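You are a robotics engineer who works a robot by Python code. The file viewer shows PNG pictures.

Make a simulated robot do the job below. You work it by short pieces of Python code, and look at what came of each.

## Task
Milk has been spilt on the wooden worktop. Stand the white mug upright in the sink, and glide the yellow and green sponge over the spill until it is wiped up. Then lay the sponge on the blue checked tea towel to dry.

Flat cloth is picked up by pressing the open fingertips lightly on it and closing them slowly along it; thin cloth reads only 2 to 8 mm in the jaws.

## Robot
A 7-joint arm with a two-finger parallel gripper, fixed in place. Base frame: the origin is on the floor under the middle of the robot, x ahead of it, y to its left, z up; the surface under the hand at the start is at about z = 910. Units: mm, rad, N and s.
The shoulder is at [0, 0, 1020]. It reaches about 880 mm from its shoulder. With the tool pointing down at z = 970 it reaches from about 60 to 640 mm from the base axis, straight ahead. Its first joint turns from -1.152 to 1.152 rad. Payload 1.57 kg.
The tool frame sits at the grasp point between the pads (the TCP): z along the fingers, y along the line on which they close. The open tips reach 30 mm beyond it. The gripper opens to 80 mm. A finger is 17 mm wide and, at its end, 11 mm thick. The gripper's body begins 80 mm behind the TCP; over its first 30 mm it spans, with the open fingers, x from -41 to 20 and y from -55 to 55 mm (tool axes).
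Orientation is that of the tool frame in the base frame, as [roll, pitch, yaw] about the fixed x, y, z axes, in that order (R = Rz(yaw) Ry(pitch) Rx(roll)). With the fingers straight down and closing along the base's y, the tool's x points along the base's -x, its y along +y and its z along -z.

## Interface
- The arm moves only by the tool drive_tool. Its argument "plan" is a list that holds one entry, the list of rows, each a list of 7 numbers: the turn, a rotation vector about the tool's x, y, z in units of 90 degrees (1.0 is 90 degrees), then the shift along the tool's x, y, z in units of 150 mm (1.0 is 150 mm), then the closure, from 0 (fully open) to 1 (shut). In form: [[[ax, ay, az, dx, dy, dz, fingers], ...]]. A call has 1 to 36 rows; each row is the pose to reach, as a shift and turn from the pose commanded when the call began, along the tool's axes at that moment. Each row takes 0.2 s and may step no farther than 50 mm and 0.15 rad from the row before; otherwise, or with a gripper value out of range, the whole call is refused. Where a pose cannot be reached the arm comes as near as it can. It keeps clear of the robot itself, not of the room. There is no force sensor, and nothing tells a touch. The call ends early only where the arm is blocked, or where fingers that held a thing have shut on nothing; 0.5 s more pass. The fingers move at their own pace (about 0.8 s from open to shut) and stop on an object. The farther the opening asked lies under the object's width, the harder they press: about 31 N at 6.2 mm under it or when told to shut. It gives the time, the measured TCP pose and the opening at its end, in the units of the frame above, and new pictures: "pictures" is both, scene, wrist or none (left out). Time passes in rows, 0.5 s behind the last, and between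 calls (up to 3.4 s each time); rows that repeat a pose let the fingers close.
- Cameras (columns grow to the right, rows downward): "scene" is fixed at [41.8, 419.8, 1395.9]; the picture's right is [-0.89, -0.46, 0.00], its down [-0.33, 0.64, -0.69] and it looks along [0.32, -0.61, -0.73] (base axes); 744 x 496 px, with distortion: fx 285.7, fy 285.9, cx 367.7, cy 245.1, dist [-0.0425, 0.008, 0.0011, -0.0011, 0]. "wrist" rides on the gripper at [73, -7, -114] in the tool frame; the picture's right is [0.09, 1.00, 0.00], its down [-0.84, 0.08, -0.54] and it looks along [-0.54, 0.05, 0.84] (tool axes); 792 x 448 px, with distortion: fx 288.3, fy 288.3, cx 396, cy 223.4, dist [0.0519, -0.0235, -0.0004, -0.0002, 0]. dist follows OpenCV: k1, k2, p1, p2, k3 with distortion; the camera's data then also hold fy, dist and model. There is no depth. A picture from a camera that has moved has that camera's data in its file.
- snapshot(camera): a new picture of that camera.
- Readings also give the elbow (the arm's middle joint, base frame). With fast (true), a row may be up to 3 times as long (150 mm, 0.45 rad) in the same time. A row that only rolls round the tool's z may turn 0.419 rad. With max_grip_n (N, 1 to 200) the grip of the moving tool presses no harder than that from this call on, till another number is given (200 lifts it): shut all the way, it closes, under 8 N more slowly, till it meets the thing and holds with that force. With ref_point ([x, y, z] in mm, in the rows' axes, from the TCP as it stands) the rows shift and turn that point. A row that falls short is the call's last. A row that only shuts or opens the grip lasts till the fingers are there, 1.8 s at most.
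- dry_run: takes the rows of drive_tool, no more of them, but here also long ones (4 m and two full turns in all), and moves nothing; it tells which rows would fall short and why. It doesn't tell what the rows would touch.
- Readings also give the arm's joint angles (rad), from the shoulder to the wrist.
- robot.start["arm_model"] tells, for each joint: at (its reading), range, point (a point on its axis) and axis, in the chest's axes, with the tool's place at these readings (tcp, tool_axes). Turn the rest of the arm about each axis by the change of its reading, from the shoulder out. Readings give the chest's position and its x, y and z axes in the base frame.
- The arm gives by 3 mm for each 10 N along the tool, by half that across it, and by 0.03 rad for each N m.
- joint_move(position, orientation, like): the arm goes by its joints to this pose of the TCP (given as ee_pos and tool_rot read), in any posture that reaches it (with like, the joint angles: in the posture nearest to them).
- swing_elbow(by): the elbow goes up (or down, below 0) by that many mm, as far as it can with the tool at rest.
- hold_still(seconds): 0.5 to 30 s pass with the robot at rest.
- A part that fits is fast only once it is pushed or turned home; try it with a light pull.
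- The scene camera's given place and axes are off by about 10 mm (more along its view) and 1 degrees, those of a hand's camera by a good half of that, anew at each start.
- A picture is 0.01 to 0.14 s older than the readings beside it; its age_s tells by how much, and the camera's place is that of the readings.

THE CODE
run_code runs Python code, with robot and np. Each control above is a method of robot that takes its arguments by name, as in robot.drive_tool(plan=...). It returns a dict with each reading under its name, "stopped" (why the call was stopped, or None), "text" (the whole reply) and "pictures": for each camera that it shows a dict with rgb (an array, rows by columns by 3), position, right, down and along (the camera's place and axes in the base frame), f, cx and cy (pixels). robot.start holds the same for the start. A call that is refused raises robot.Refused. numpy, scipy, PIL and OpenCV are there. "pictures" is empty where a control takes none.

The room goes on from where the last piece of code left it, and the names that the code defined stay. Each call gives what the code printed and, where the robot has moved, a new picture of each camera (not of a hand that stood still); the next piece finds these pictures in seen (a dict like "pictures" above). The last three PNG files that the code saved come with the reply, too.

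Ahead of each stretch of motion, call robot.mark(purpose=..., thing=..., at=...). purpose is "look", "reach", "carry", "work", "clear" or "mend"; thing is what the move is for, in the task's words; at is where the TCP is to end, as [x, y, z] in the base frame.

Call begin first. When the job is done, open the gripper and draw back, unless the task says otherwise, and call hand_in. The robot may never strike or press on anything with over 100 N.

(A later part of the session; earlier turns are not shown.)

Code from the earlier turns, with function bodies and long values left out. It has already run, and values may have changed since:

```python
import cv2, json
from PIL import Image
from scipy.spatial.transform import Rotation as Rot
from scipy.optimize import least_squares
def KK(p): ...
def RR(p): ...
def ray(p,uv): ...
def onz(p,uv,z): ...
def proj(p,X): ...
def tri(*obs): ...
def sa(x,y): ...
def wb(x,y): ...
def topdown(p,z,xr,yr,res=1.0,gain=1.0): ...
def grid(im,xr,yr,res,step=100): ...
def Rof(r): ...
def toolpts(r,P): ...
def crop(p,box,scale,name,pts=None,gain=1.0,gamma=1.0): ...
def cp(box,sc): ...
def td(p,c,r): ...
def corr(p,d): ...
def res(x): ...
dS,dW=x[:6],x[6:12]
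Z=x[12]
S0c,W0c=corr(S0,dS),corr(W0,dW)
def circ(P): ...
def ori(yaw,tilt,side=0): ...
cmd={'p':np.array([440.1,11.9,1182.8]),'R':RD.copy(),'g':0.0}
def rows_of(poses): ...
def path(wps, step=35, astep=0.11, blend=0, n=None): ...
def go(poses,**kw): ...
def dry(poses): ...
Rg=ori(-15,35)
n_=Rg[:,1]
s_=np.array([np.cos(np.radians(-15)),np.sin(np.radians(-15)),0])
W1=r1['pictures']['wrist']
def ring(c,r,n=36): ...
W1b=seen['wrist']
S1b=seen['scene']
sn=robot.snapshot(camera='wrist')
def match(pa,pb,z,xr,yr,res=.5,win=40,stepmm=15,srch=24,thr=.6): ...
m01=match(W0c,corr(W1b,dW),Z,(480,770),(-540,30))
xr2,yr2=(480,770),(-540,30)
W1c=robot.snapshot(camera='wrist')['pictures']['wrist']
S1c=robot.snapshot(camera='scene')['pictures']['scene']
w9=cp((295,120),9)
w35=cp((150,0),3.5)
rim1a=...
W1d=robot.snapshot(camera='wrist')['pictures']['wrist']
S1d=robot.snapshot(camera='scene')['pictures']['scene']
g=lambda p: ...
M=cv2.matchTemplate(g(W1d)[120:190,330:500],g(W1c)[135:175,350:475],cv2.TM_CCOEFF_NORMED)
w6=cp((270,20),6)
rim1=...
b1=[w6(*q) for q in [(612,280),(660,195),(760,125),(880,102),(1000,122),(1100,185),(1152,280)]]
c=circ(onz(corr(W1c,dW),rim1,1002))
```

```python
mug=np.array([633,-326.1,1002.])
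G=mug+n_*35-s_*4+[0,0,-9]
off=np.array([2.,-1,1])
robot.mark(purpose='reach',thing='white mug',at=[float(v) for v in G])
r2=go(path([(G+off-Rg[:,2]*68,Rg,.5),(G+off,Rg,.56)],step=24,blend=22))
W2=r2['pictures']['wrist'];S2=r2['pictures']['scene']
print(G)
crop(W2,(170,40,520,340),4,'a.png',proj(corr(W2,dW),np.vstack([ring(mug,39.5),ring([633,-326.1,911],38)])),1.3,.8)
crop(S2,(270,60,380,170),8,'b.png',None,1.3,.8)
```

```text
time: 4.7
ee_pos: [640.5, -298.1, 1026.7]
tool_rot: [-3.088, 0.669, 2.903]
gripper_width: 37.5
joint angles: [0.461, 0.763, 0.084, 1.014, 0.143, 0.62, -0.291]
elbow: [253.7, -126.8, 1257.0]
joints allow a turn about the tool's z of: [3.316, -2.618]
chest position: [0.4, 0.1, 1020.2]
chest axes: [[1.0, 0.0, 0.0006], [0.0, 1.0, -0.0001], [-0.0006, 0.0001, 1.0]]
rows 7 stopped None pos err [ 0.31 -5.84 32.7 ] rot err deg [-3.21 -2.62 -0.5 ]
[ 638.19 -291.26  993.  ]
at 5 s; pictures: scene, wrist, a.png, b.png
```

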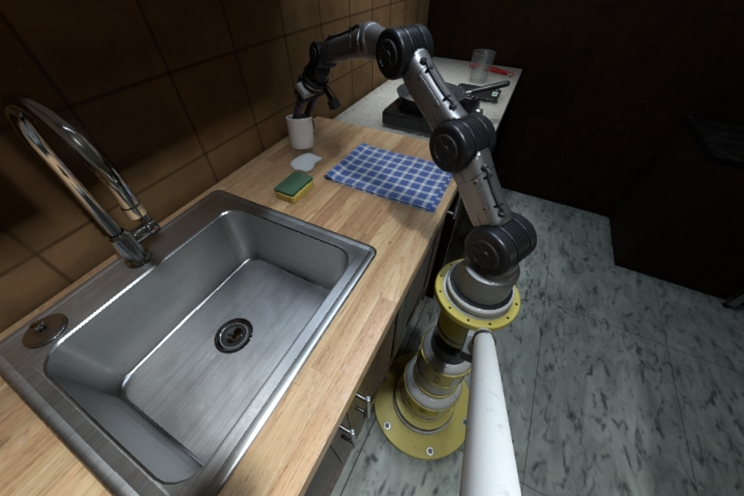

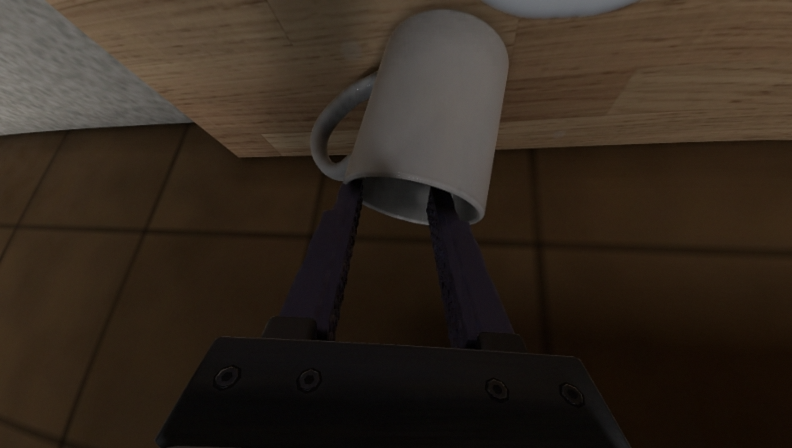

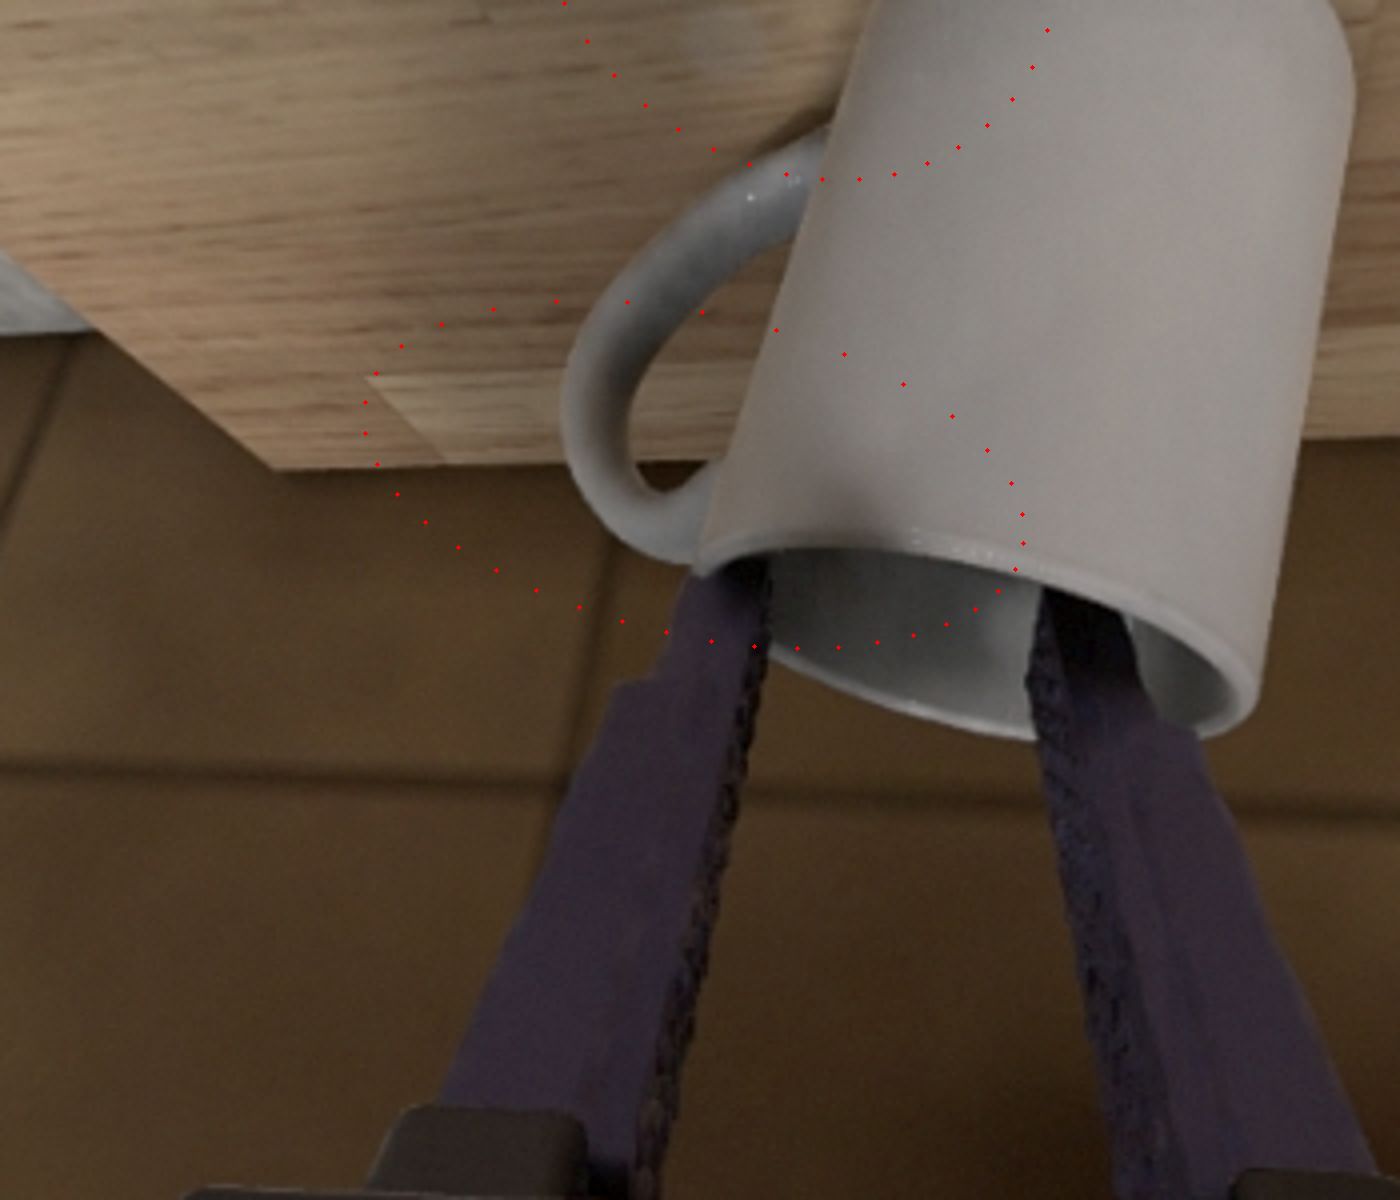

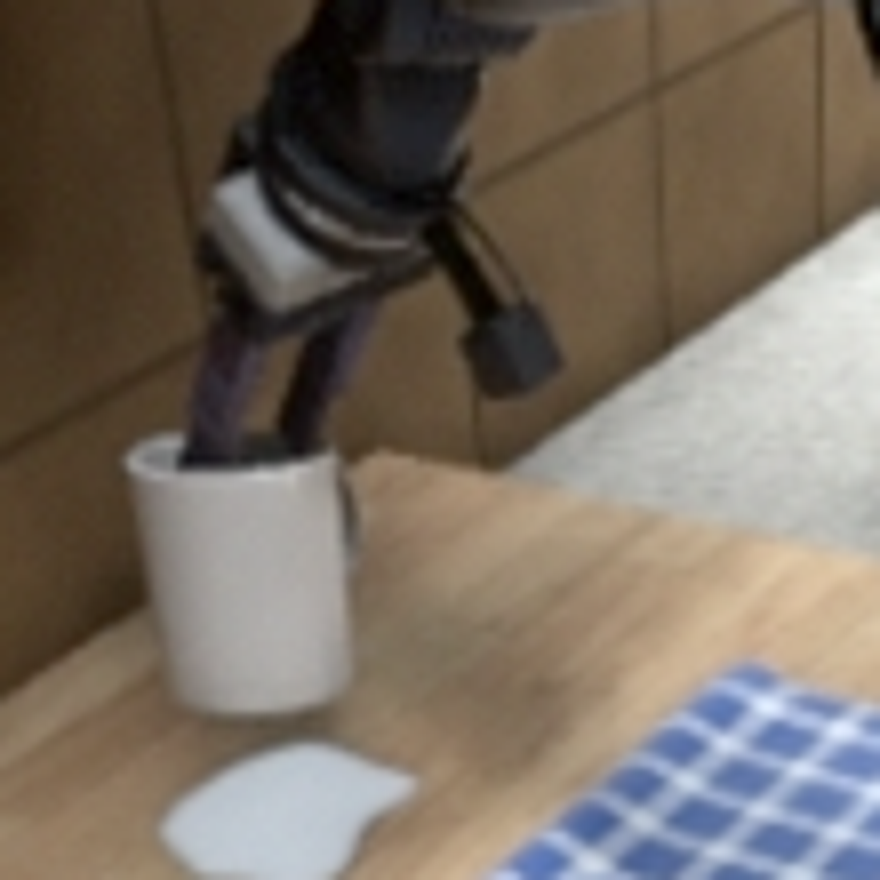

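```python
W2b=robot.snapshot(camera='wrist')['pictures']['wrist']; S2b=robot.snapshot(camera='scene')['pictures']['scene']
print(W2['position'],seen['wrist']['position'],W2b['position'])
crop(W2b,(290,0,530,250),5,'a.png',None,1.4,.7)
crop(S2b,(270,90,350,180),12,'b.png',None,1.2,.8)
xr3,yr3=(480,770),(-400,0)
Image.fromarray(np.hstack([grid(topdown(corr(p,d),Z,xr3,yr3,.6,1.4),xr3,yr3,.6,50) for p,d in((S2b,dS),(W2b,dW))])).save('c.png')
```

```text
[ 515.9 -270.7 1071.8] [ 515.9 -270.7 1071.8] [ 515.9 -270.7 1071.8]
at 5 s; pictures: a.png, b.png, c.png
```

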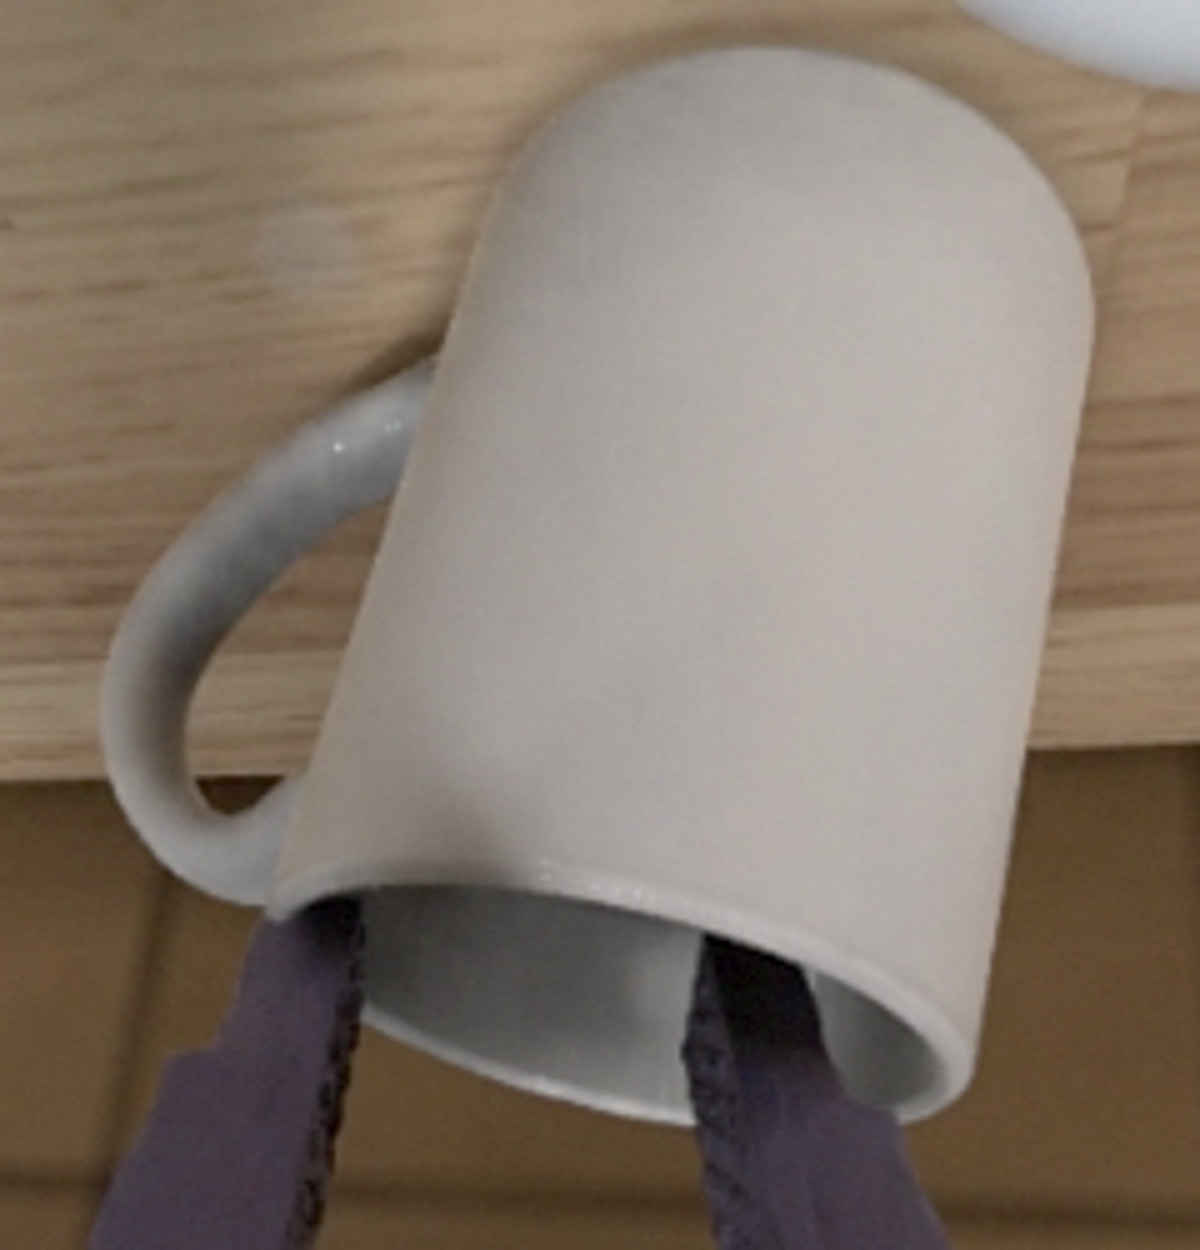

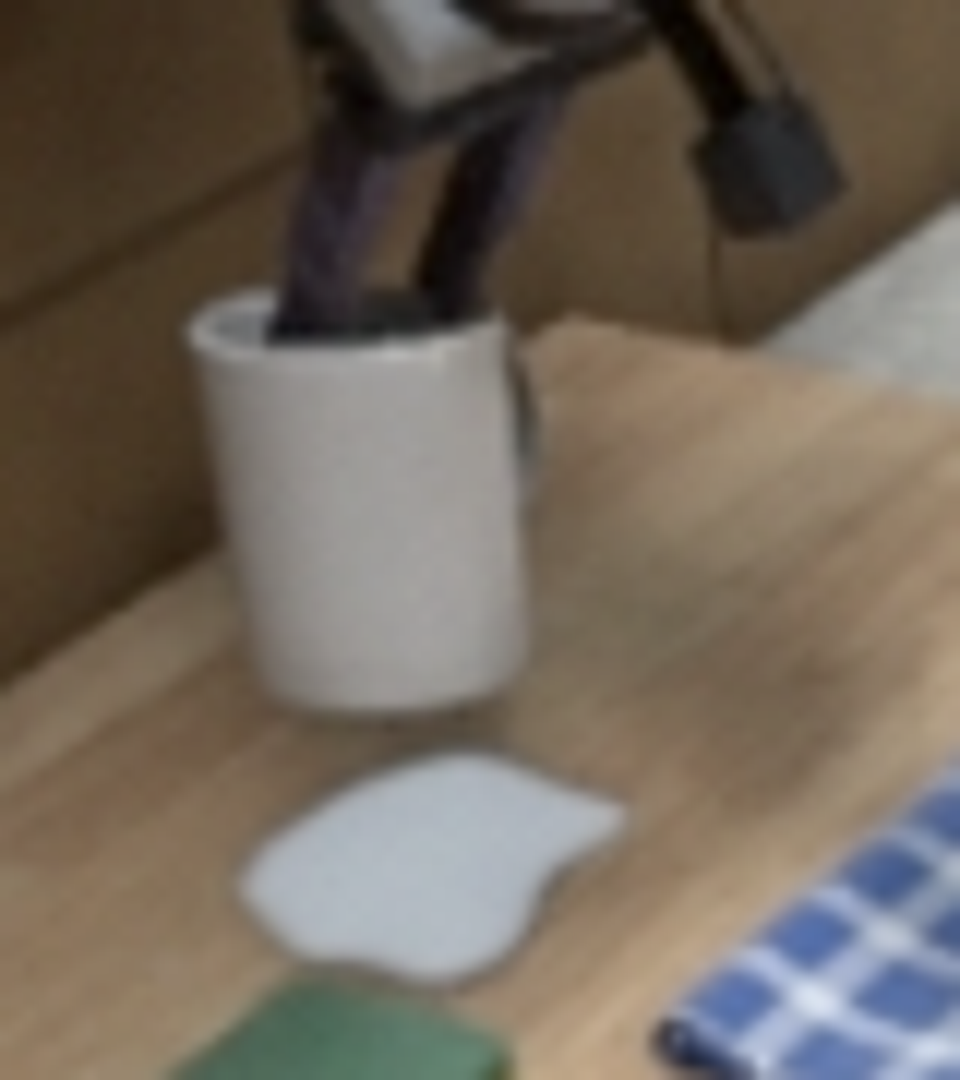

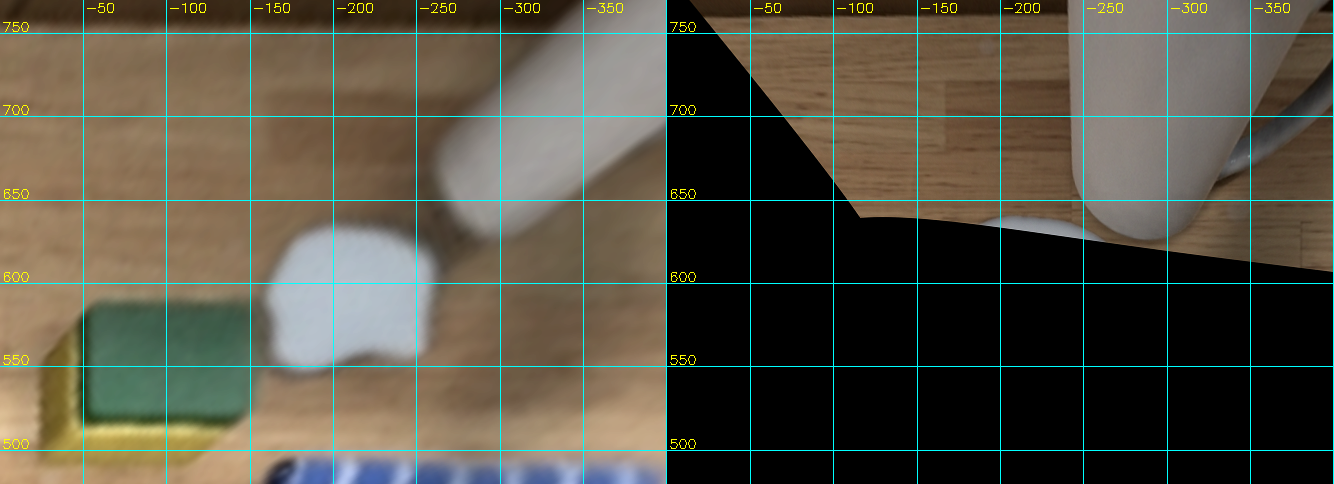

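```python
def mugpts(x,R=39.7,Rb=38.2,H=92.):
    Q=Rot.from_rotvec([x[3],x[4],0]).as_matrix(); b=np.array(x[:3])
    return b+ring([0,0,H],R,720)@Q.T, b+ring([0,0,0],Rb,720)@Q.T
def fitmug(obs,x0):
    def rs(x):
        top,bot=mugpts(x); r=[]
        for p,kind,uvs,sg in obs:
            U=proj(p,top if kind=='rim' else bot)
            for uv in uvs:
                i=np.argmin(np.linalg.norm(U-uv,axis=1)); t=U[(i+1)%720]-U[i-1]; t/=np.linalg.norm(t); d=np.array(uv)-U[i]
                r.append((t[0]*d[1]-t[1]*d[0])/sg)
        return r
    f=least_squares(rs,x0,x_scale=[1,1,1,.01,.01],diff_step=None); return f.x,np.std(f.fun)
w5=cp((290,0),5); s12=cp((270,90),12)
obs=[(corr(W2b,dW),'rim',[w5(*q) for q in [(268,905),(330,865),(430,852),(560,860),(720,895),(880,970),(972,1060),(950,1108),(690,1128),(540,1095),(380,1035)]],1),
(corr(W2b,dW),'base',[w5(*q) for q in [(510,175),(590,95),(760,45),(900,72),(1020,160),(1093,290)]],1),
(corr(S2b,dS),'rim',[s12(*q) for q in [(185,335),(215,300),(265,287),(250,360),(350,366),(450,350),(503,320)]],.5),
(corr(S2b,dS),'base',[s12(*q) for q in [(265,685),(320,712),(400,716),(480,700),(527,660)]],.5)]
xm,e=fitmug(obs,[655,-280,915,.1,.1]); print(xm[:3],np.degrees(xm[3:]),e)
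top,bot=mugpts(xm); print('rim c',top.mean(0),'lowest',bot[bot[:,2].argmin()],'rim z',top[:,2].min(),top[:,2].max())
print(toolpts(r2,[[8.5,-19,30],[-8.5,-19,30],[8.5,-29,30],[-8.5,-29,30],[8.5,19,30],[8.5,29,30]]))
```

```text
[ 658.   -283.31  915.73] [8.48 3.04] 1.43699435882229
rim c [ 662.86 -296.87 1006.59] lowest [ 670.9  -318.76  909.75] rim z 1000.3753817305328 1012.8079303160906
[[ 646.6  -320.76  998.73]
 [ 659.55 -323.91 1009.27]
 [ 643.91 -330.39  999.15]
 [ 656.87 -333.54 1009.69]
 [ 656.79 -284.19  997.13]
 [ 659.47 -274.57  996.71]]
at 5 s; pictures: none, as the robot has not moved
```

```python
up=np.array([622,-283,1052.])
robot.mark(purpose='mend',thing='white mug',at=[float(v) for v in up])
c0=cmd['p'].copy()
P=[c0+[-1,1,10],c0+[-2,2,19],c0+[-3,3,26],c0+[-4,4,32],c0+[-5,5,37],c0+[-6,5.5,42],c0+[-11,7,50],up]
r3=go([(p,Rg,.56) for p in P])
W3=r3['pictures']['wrist']
h=robot.hold_still(seconds=1.0); print(h['text'])
W3b=robot.snapshot(camera='wrist')['pictures']['wrist']; S3b=robot.snapshot(camera='scene')['pictures']['scene']
Image.fromarray(np.hstack([p['rgb'][0:250,280:560] for p in (W3,W3b)])).resize((1680,750),Image.BICUBIC).save('c.png')
crop(W3b,(290,0,530,250),5,'a.png',None,1.4,.7)
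crop(S3b,(270,90,350,180),12,'b.png',None,1.2,.8)
```

```text
time: 6.7
ee_pos: [621.8, -282.4, 1052.5]
tool_rot: [3.141, 0.614, 2.878]
gripper_width: 36.2
joint angles: [0.464, 0.702, 0.068, 1.04, 0.173, 0.735, -0.293]
elbow: [242.4, -120.5, 1273.6]
joints allow a turn about the tool's z of: [3.316, -2.618]
chest position: [-0.8, -0.6, 1019.0]
chest axes: [[1.0, 0.0, 0.0], [0.0, 1.0, 0.0], [0.0, 0.0, 1.0]]
rows 8 stopped None pos err [-0.2  0.6  0.5] rot err deg [-0.02 -0.18 -0.08]
time: 7.7
ee_pos: [622.0, -282.4, 1052.2]
tool_rot: [3.139, 0.611, 2.878]
gripper_width: 36.2
joint angles: [0.464, 0.703, 0.068, 1.038, 0.173, 0.737, -0.293]
elbow: [242.4, -120.5, 1273.6]
chest position: [-0.8, -0.6, 1019.0]
chest axes: [[1.0, 0.0, 0.0], [0.0, 1.0, 0.0], [0.0, 0.0, 1.0]]
at 8 s; pictures: scene, wrist, c.png, a.png, b.png
```

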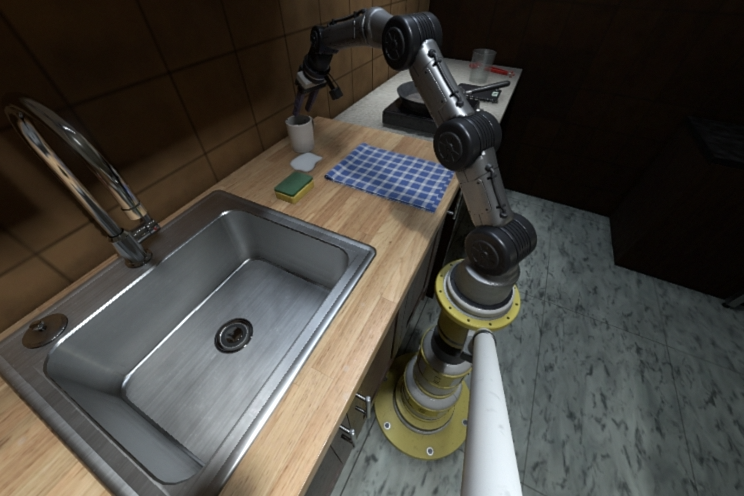

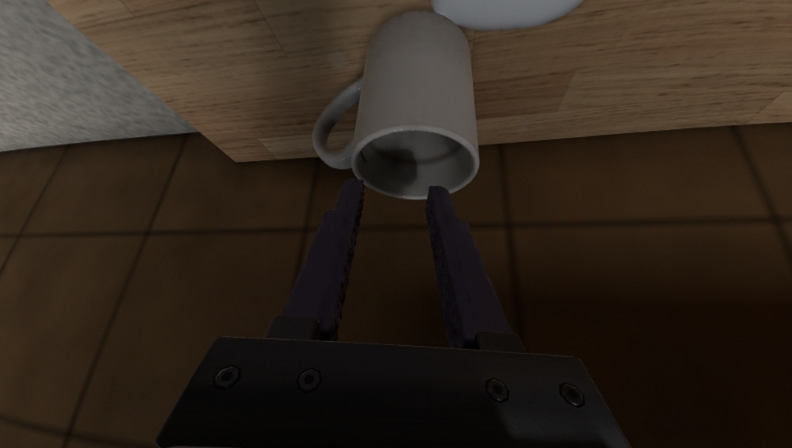

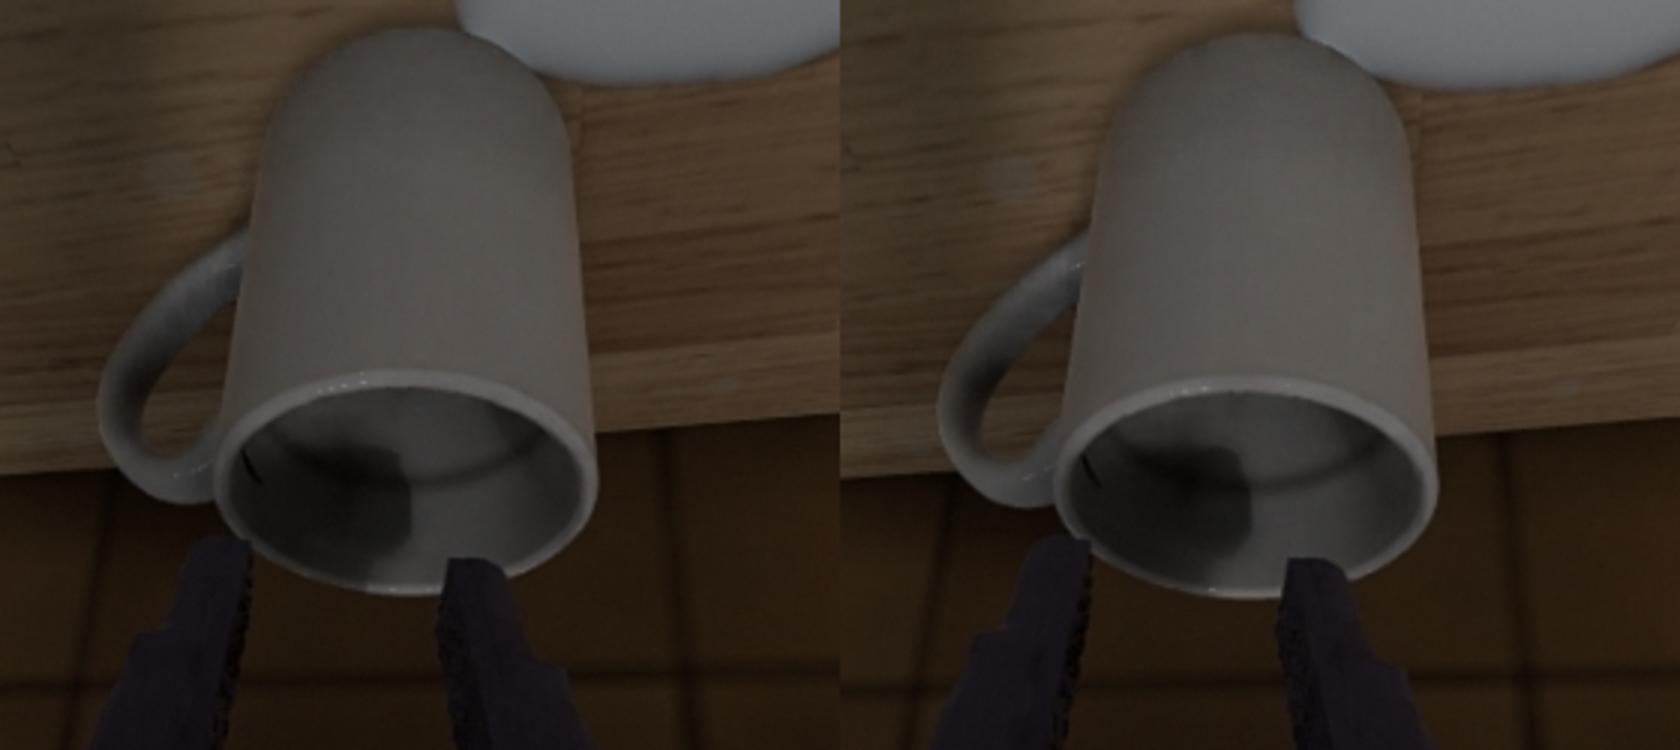

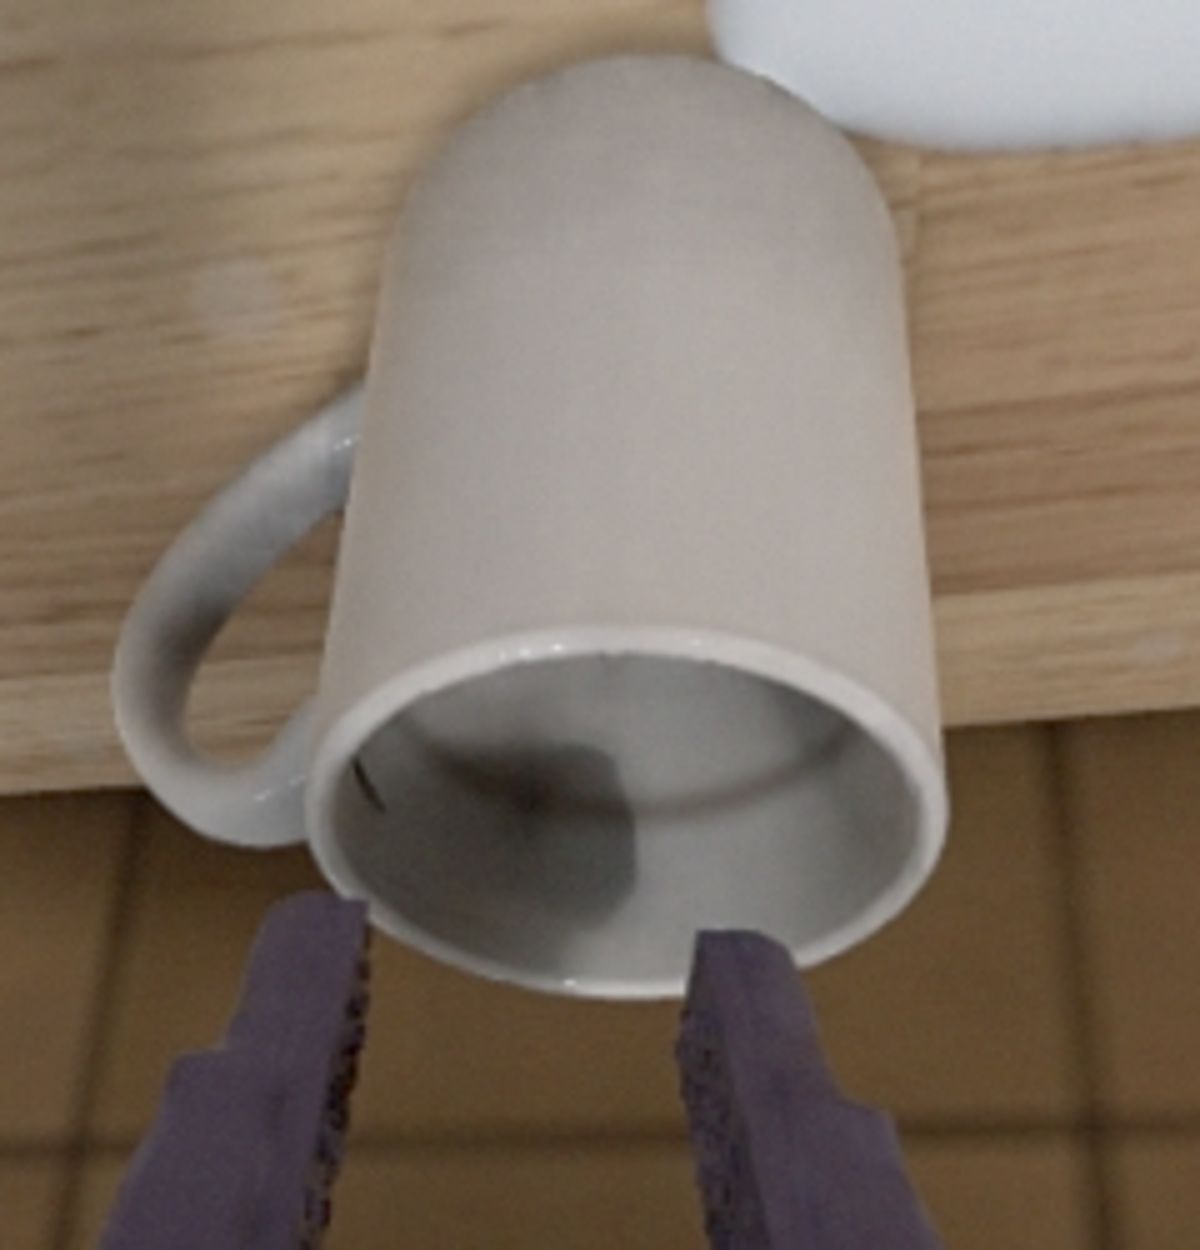

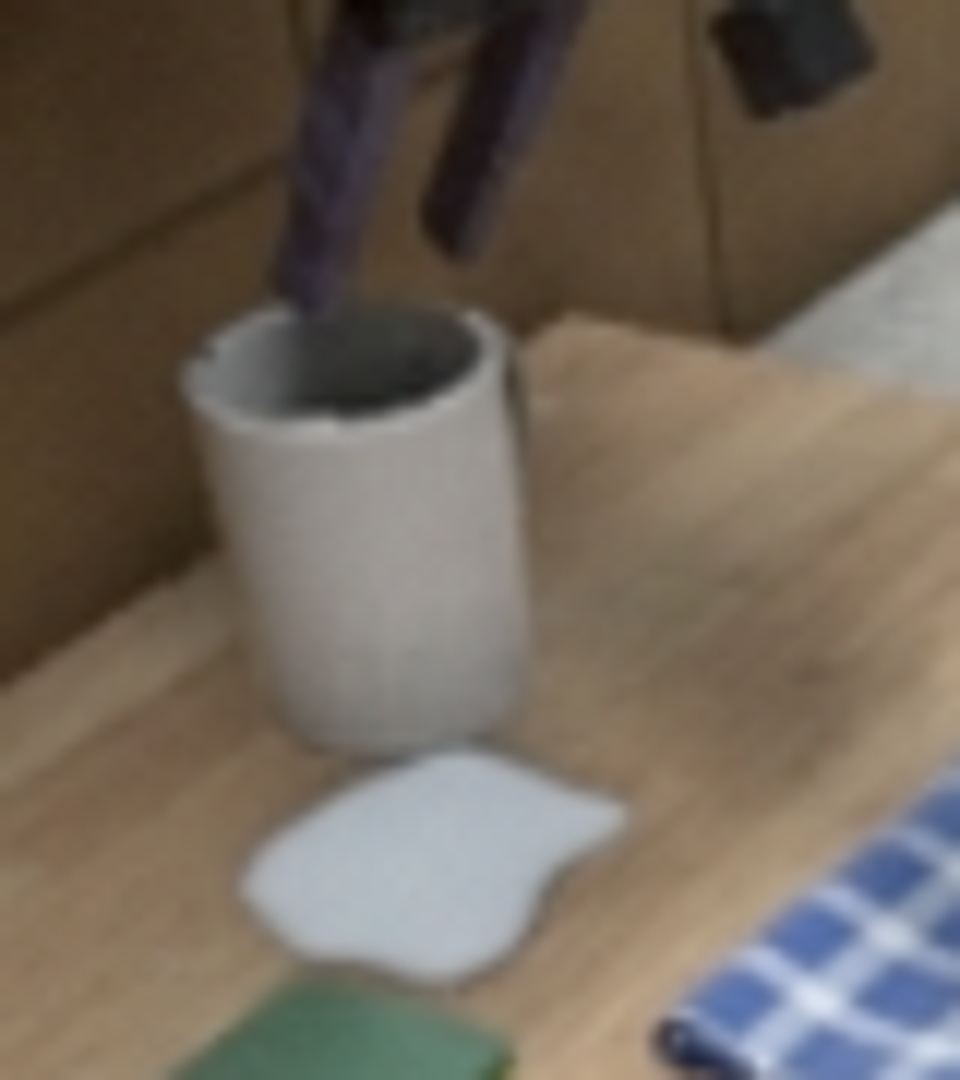

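```python
rim3=[w5(*q) for q in [(306,815),(335,730),(450,655),(630,622),(800,655),(915,738),(948,820),(910,900),(810,965),(630,999),(500,982),(380,925)]]
b3=[w5(*q) for q in [(398,215),(440,145),(530,82),(650,55),(770,78),(860,155),(897,235)]]
print(circ(onz(corr(W3b,dW),rim3,1002)),circ(onz(corr(W3b,dW),b3,910)))
obs=[(corr(W3b,dW),'rim',rim3,1),(corr(W3b,dW),'base',b3,1),
(corr(S3b,dS),'rim',[s12(*q) for q in [(183,380),(230,325),(470,310),(505,345),(440,410),(320,440),(220,420)]],.5),
(corr(S3b,dS),'base',[s12(*q) for q in [(290,725),(380,758),(480,742),(523,700)]],.5)]
xm,e=fitmug(obs,[655,-280,910,.01,.01]); print(xm[:3],np.degrees(xm[3:]),e)
c=circ(onz(corr(W3b,dW),rim3,1002))
mug=np.array([c[0],c[1],1002.]); G=mug+n_*35-s_*4+[0,0,-9]; print(G)
dry([(G-Rg[:,2]*68,Rg,.5),(G,Rg,.5),(G+[-15,5,60],Rg,1)])
Wn=robot.snapshot(camera='wrist')['pictures']['wrist']
crop(Wn,(290,0,530,250),4,'a.png',proj(corr(Wn,dW),np.vstack([ring(mug,39.7),ring([c[0],c[1],910],38.2)])),1.4,.7)
```

```text
[ 652.44 -279.7    40.62    0.64] [ 653.52 -279.79   38.58    0.15]
[ 653.37 -279.85  910.13] [-0.23 -1.21] 0.8500355756960515
[ 657.63 -244.86  993.  ]
every row is in reach
at 8 s; pictures: scene, wrist, a.png
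```

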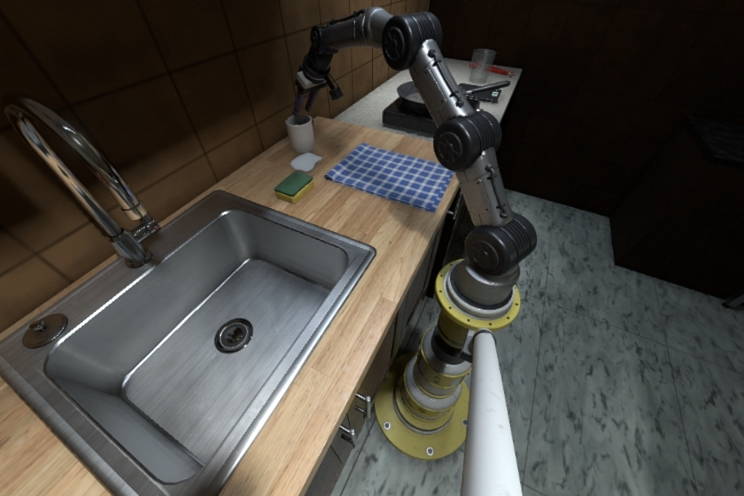

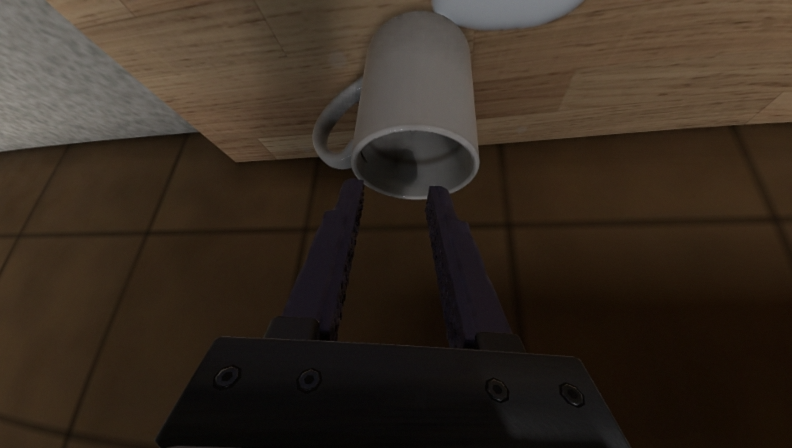

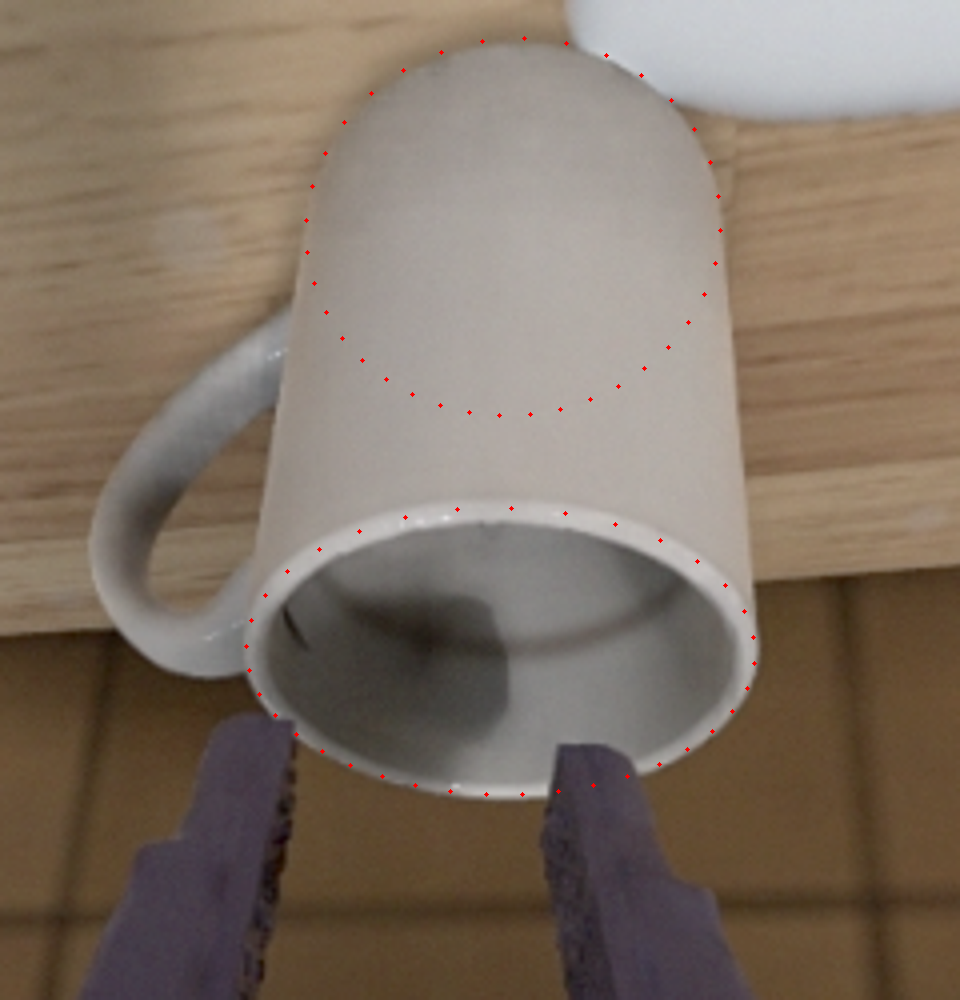

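```python
G=G+[.5,-.3,0]
robot.mark(purpose='reach',thing='white mug',at=[float(v) for v in G])
r4=go(path([(G-Rg[:,2]*62+s_*6,Rg,.5),(G-Rg[:,2]*37,Rg,.5)],step=24,blend=14))
W4=r4['pictures']['wrist'];S4=r4['pictures']['scene']
crop(W4,(170,0,520,300),4,'a.png',proj(corr(W4,dW),np.vstack([ring(mug,39.7),ring([mug[0],mug[1],910],38)])),1.3,.7)
crop(S4,(260,80,360,180),8,'b.png',None,1.3,.8)
```

```text
time: 9.1
ee_pos: [636.7, -239.1, 1021.3]
tool_rot: [3.139, 0.611, 2.877]
gripper_width: 39.8
joint angles: [0.382, 0.688, 0.115, 1.101, 0.115, 0.632, -0.19]
elbow: [251.8, -99.7, 1269.9]
joints allow a turn about the tool's z of: [3.142, -2.793]
chest position: [-0.8, -0.6, 1019.0]
chest axes: [[1.0, 0.0, 0.0], [0.0, 1.0, 0.0], [0.0, 0.0, 1.0]]
rows 5 stopped None pos err [-0.93  0.57 -2.01] rot err deg [ 0.12 -0.04 -0.07]
at 9 s; pictures: scene, wrist, a.png, b.png
```

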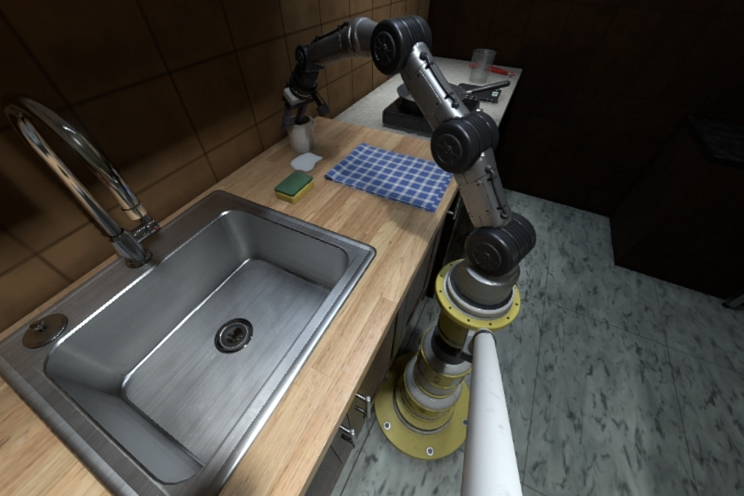

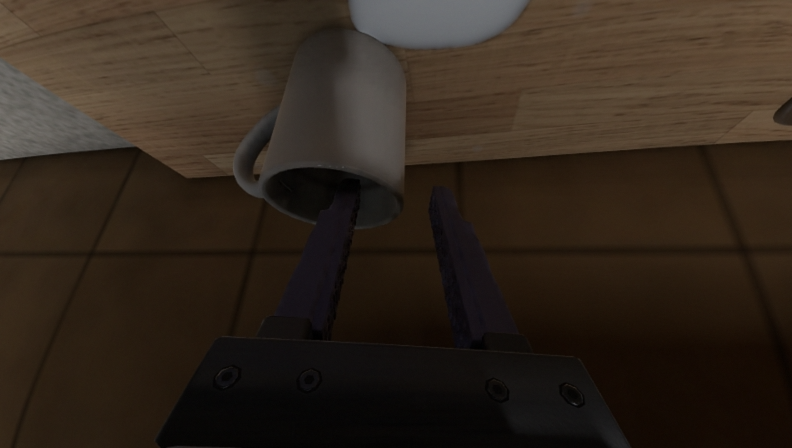

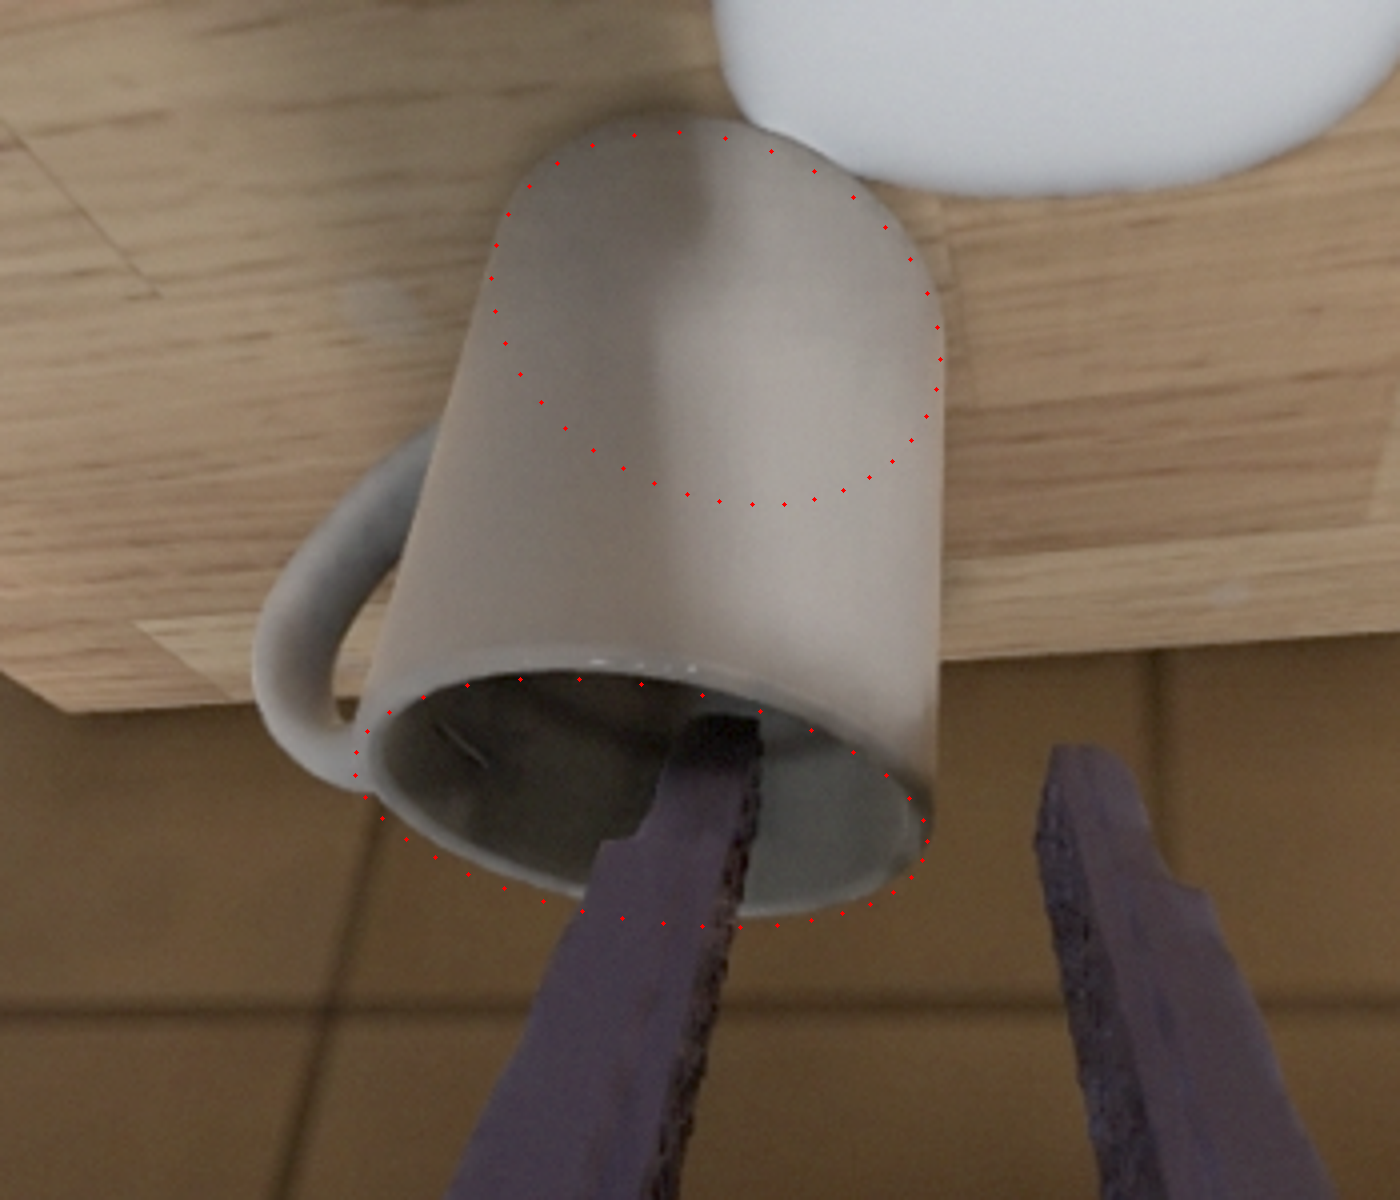

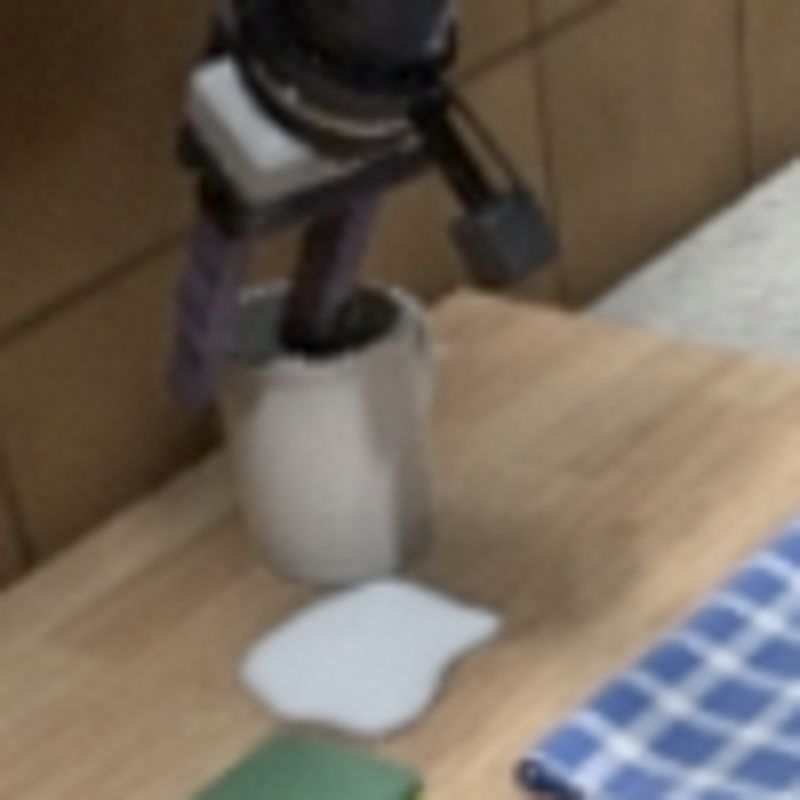

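```python
W4b=seen['wrist']
G2=G+[.5,0,1]
r5=go(path([(G2,Rg,.68)],step=24)+[(G2,Rg,1.0)])
W5=robot.snapshot(camera='wrist')['pictures']['wrist'];S5=r5['pictures']['scene']
crop(W5,(170,0,520,300),4,'a.png',proj(corr(W5,dW),np.vstack([ring(mug,39.7),ring([mug[0],mug[1],910],38)])),1.3,.7)
crop(S5,(260,80,360,180),8,'b.png',None,1.3,.8)
```

```text
time: 10.6
ee_pos: [659.8, -244.9, 996.6]
tool_rot: [-3.14, 0.609, 2.879]
gripper_width: 11.1
joint angles: [0.377, 0.787, 0.105, 1.011, 0.106, 0.634, -0.18]
elbow: [270.3, -110.1, 1243.8]
joints allow a turn about the tool's z of: [3.142, -2.793]
chest position: [-0.8, -0.6, 1019.0]
chest axes: [[1.0, 0.0, 0.0], [0.0, 1.0, 0.0], [0.0, 0.0, 1.0]]
rows 5 stopped None pos err [1.17 0.26 2.6 ] rot err deg [-0.04  0.12 -0.1 ]
at 11 s; pictures: scene, wrist, a.png, b.png
```

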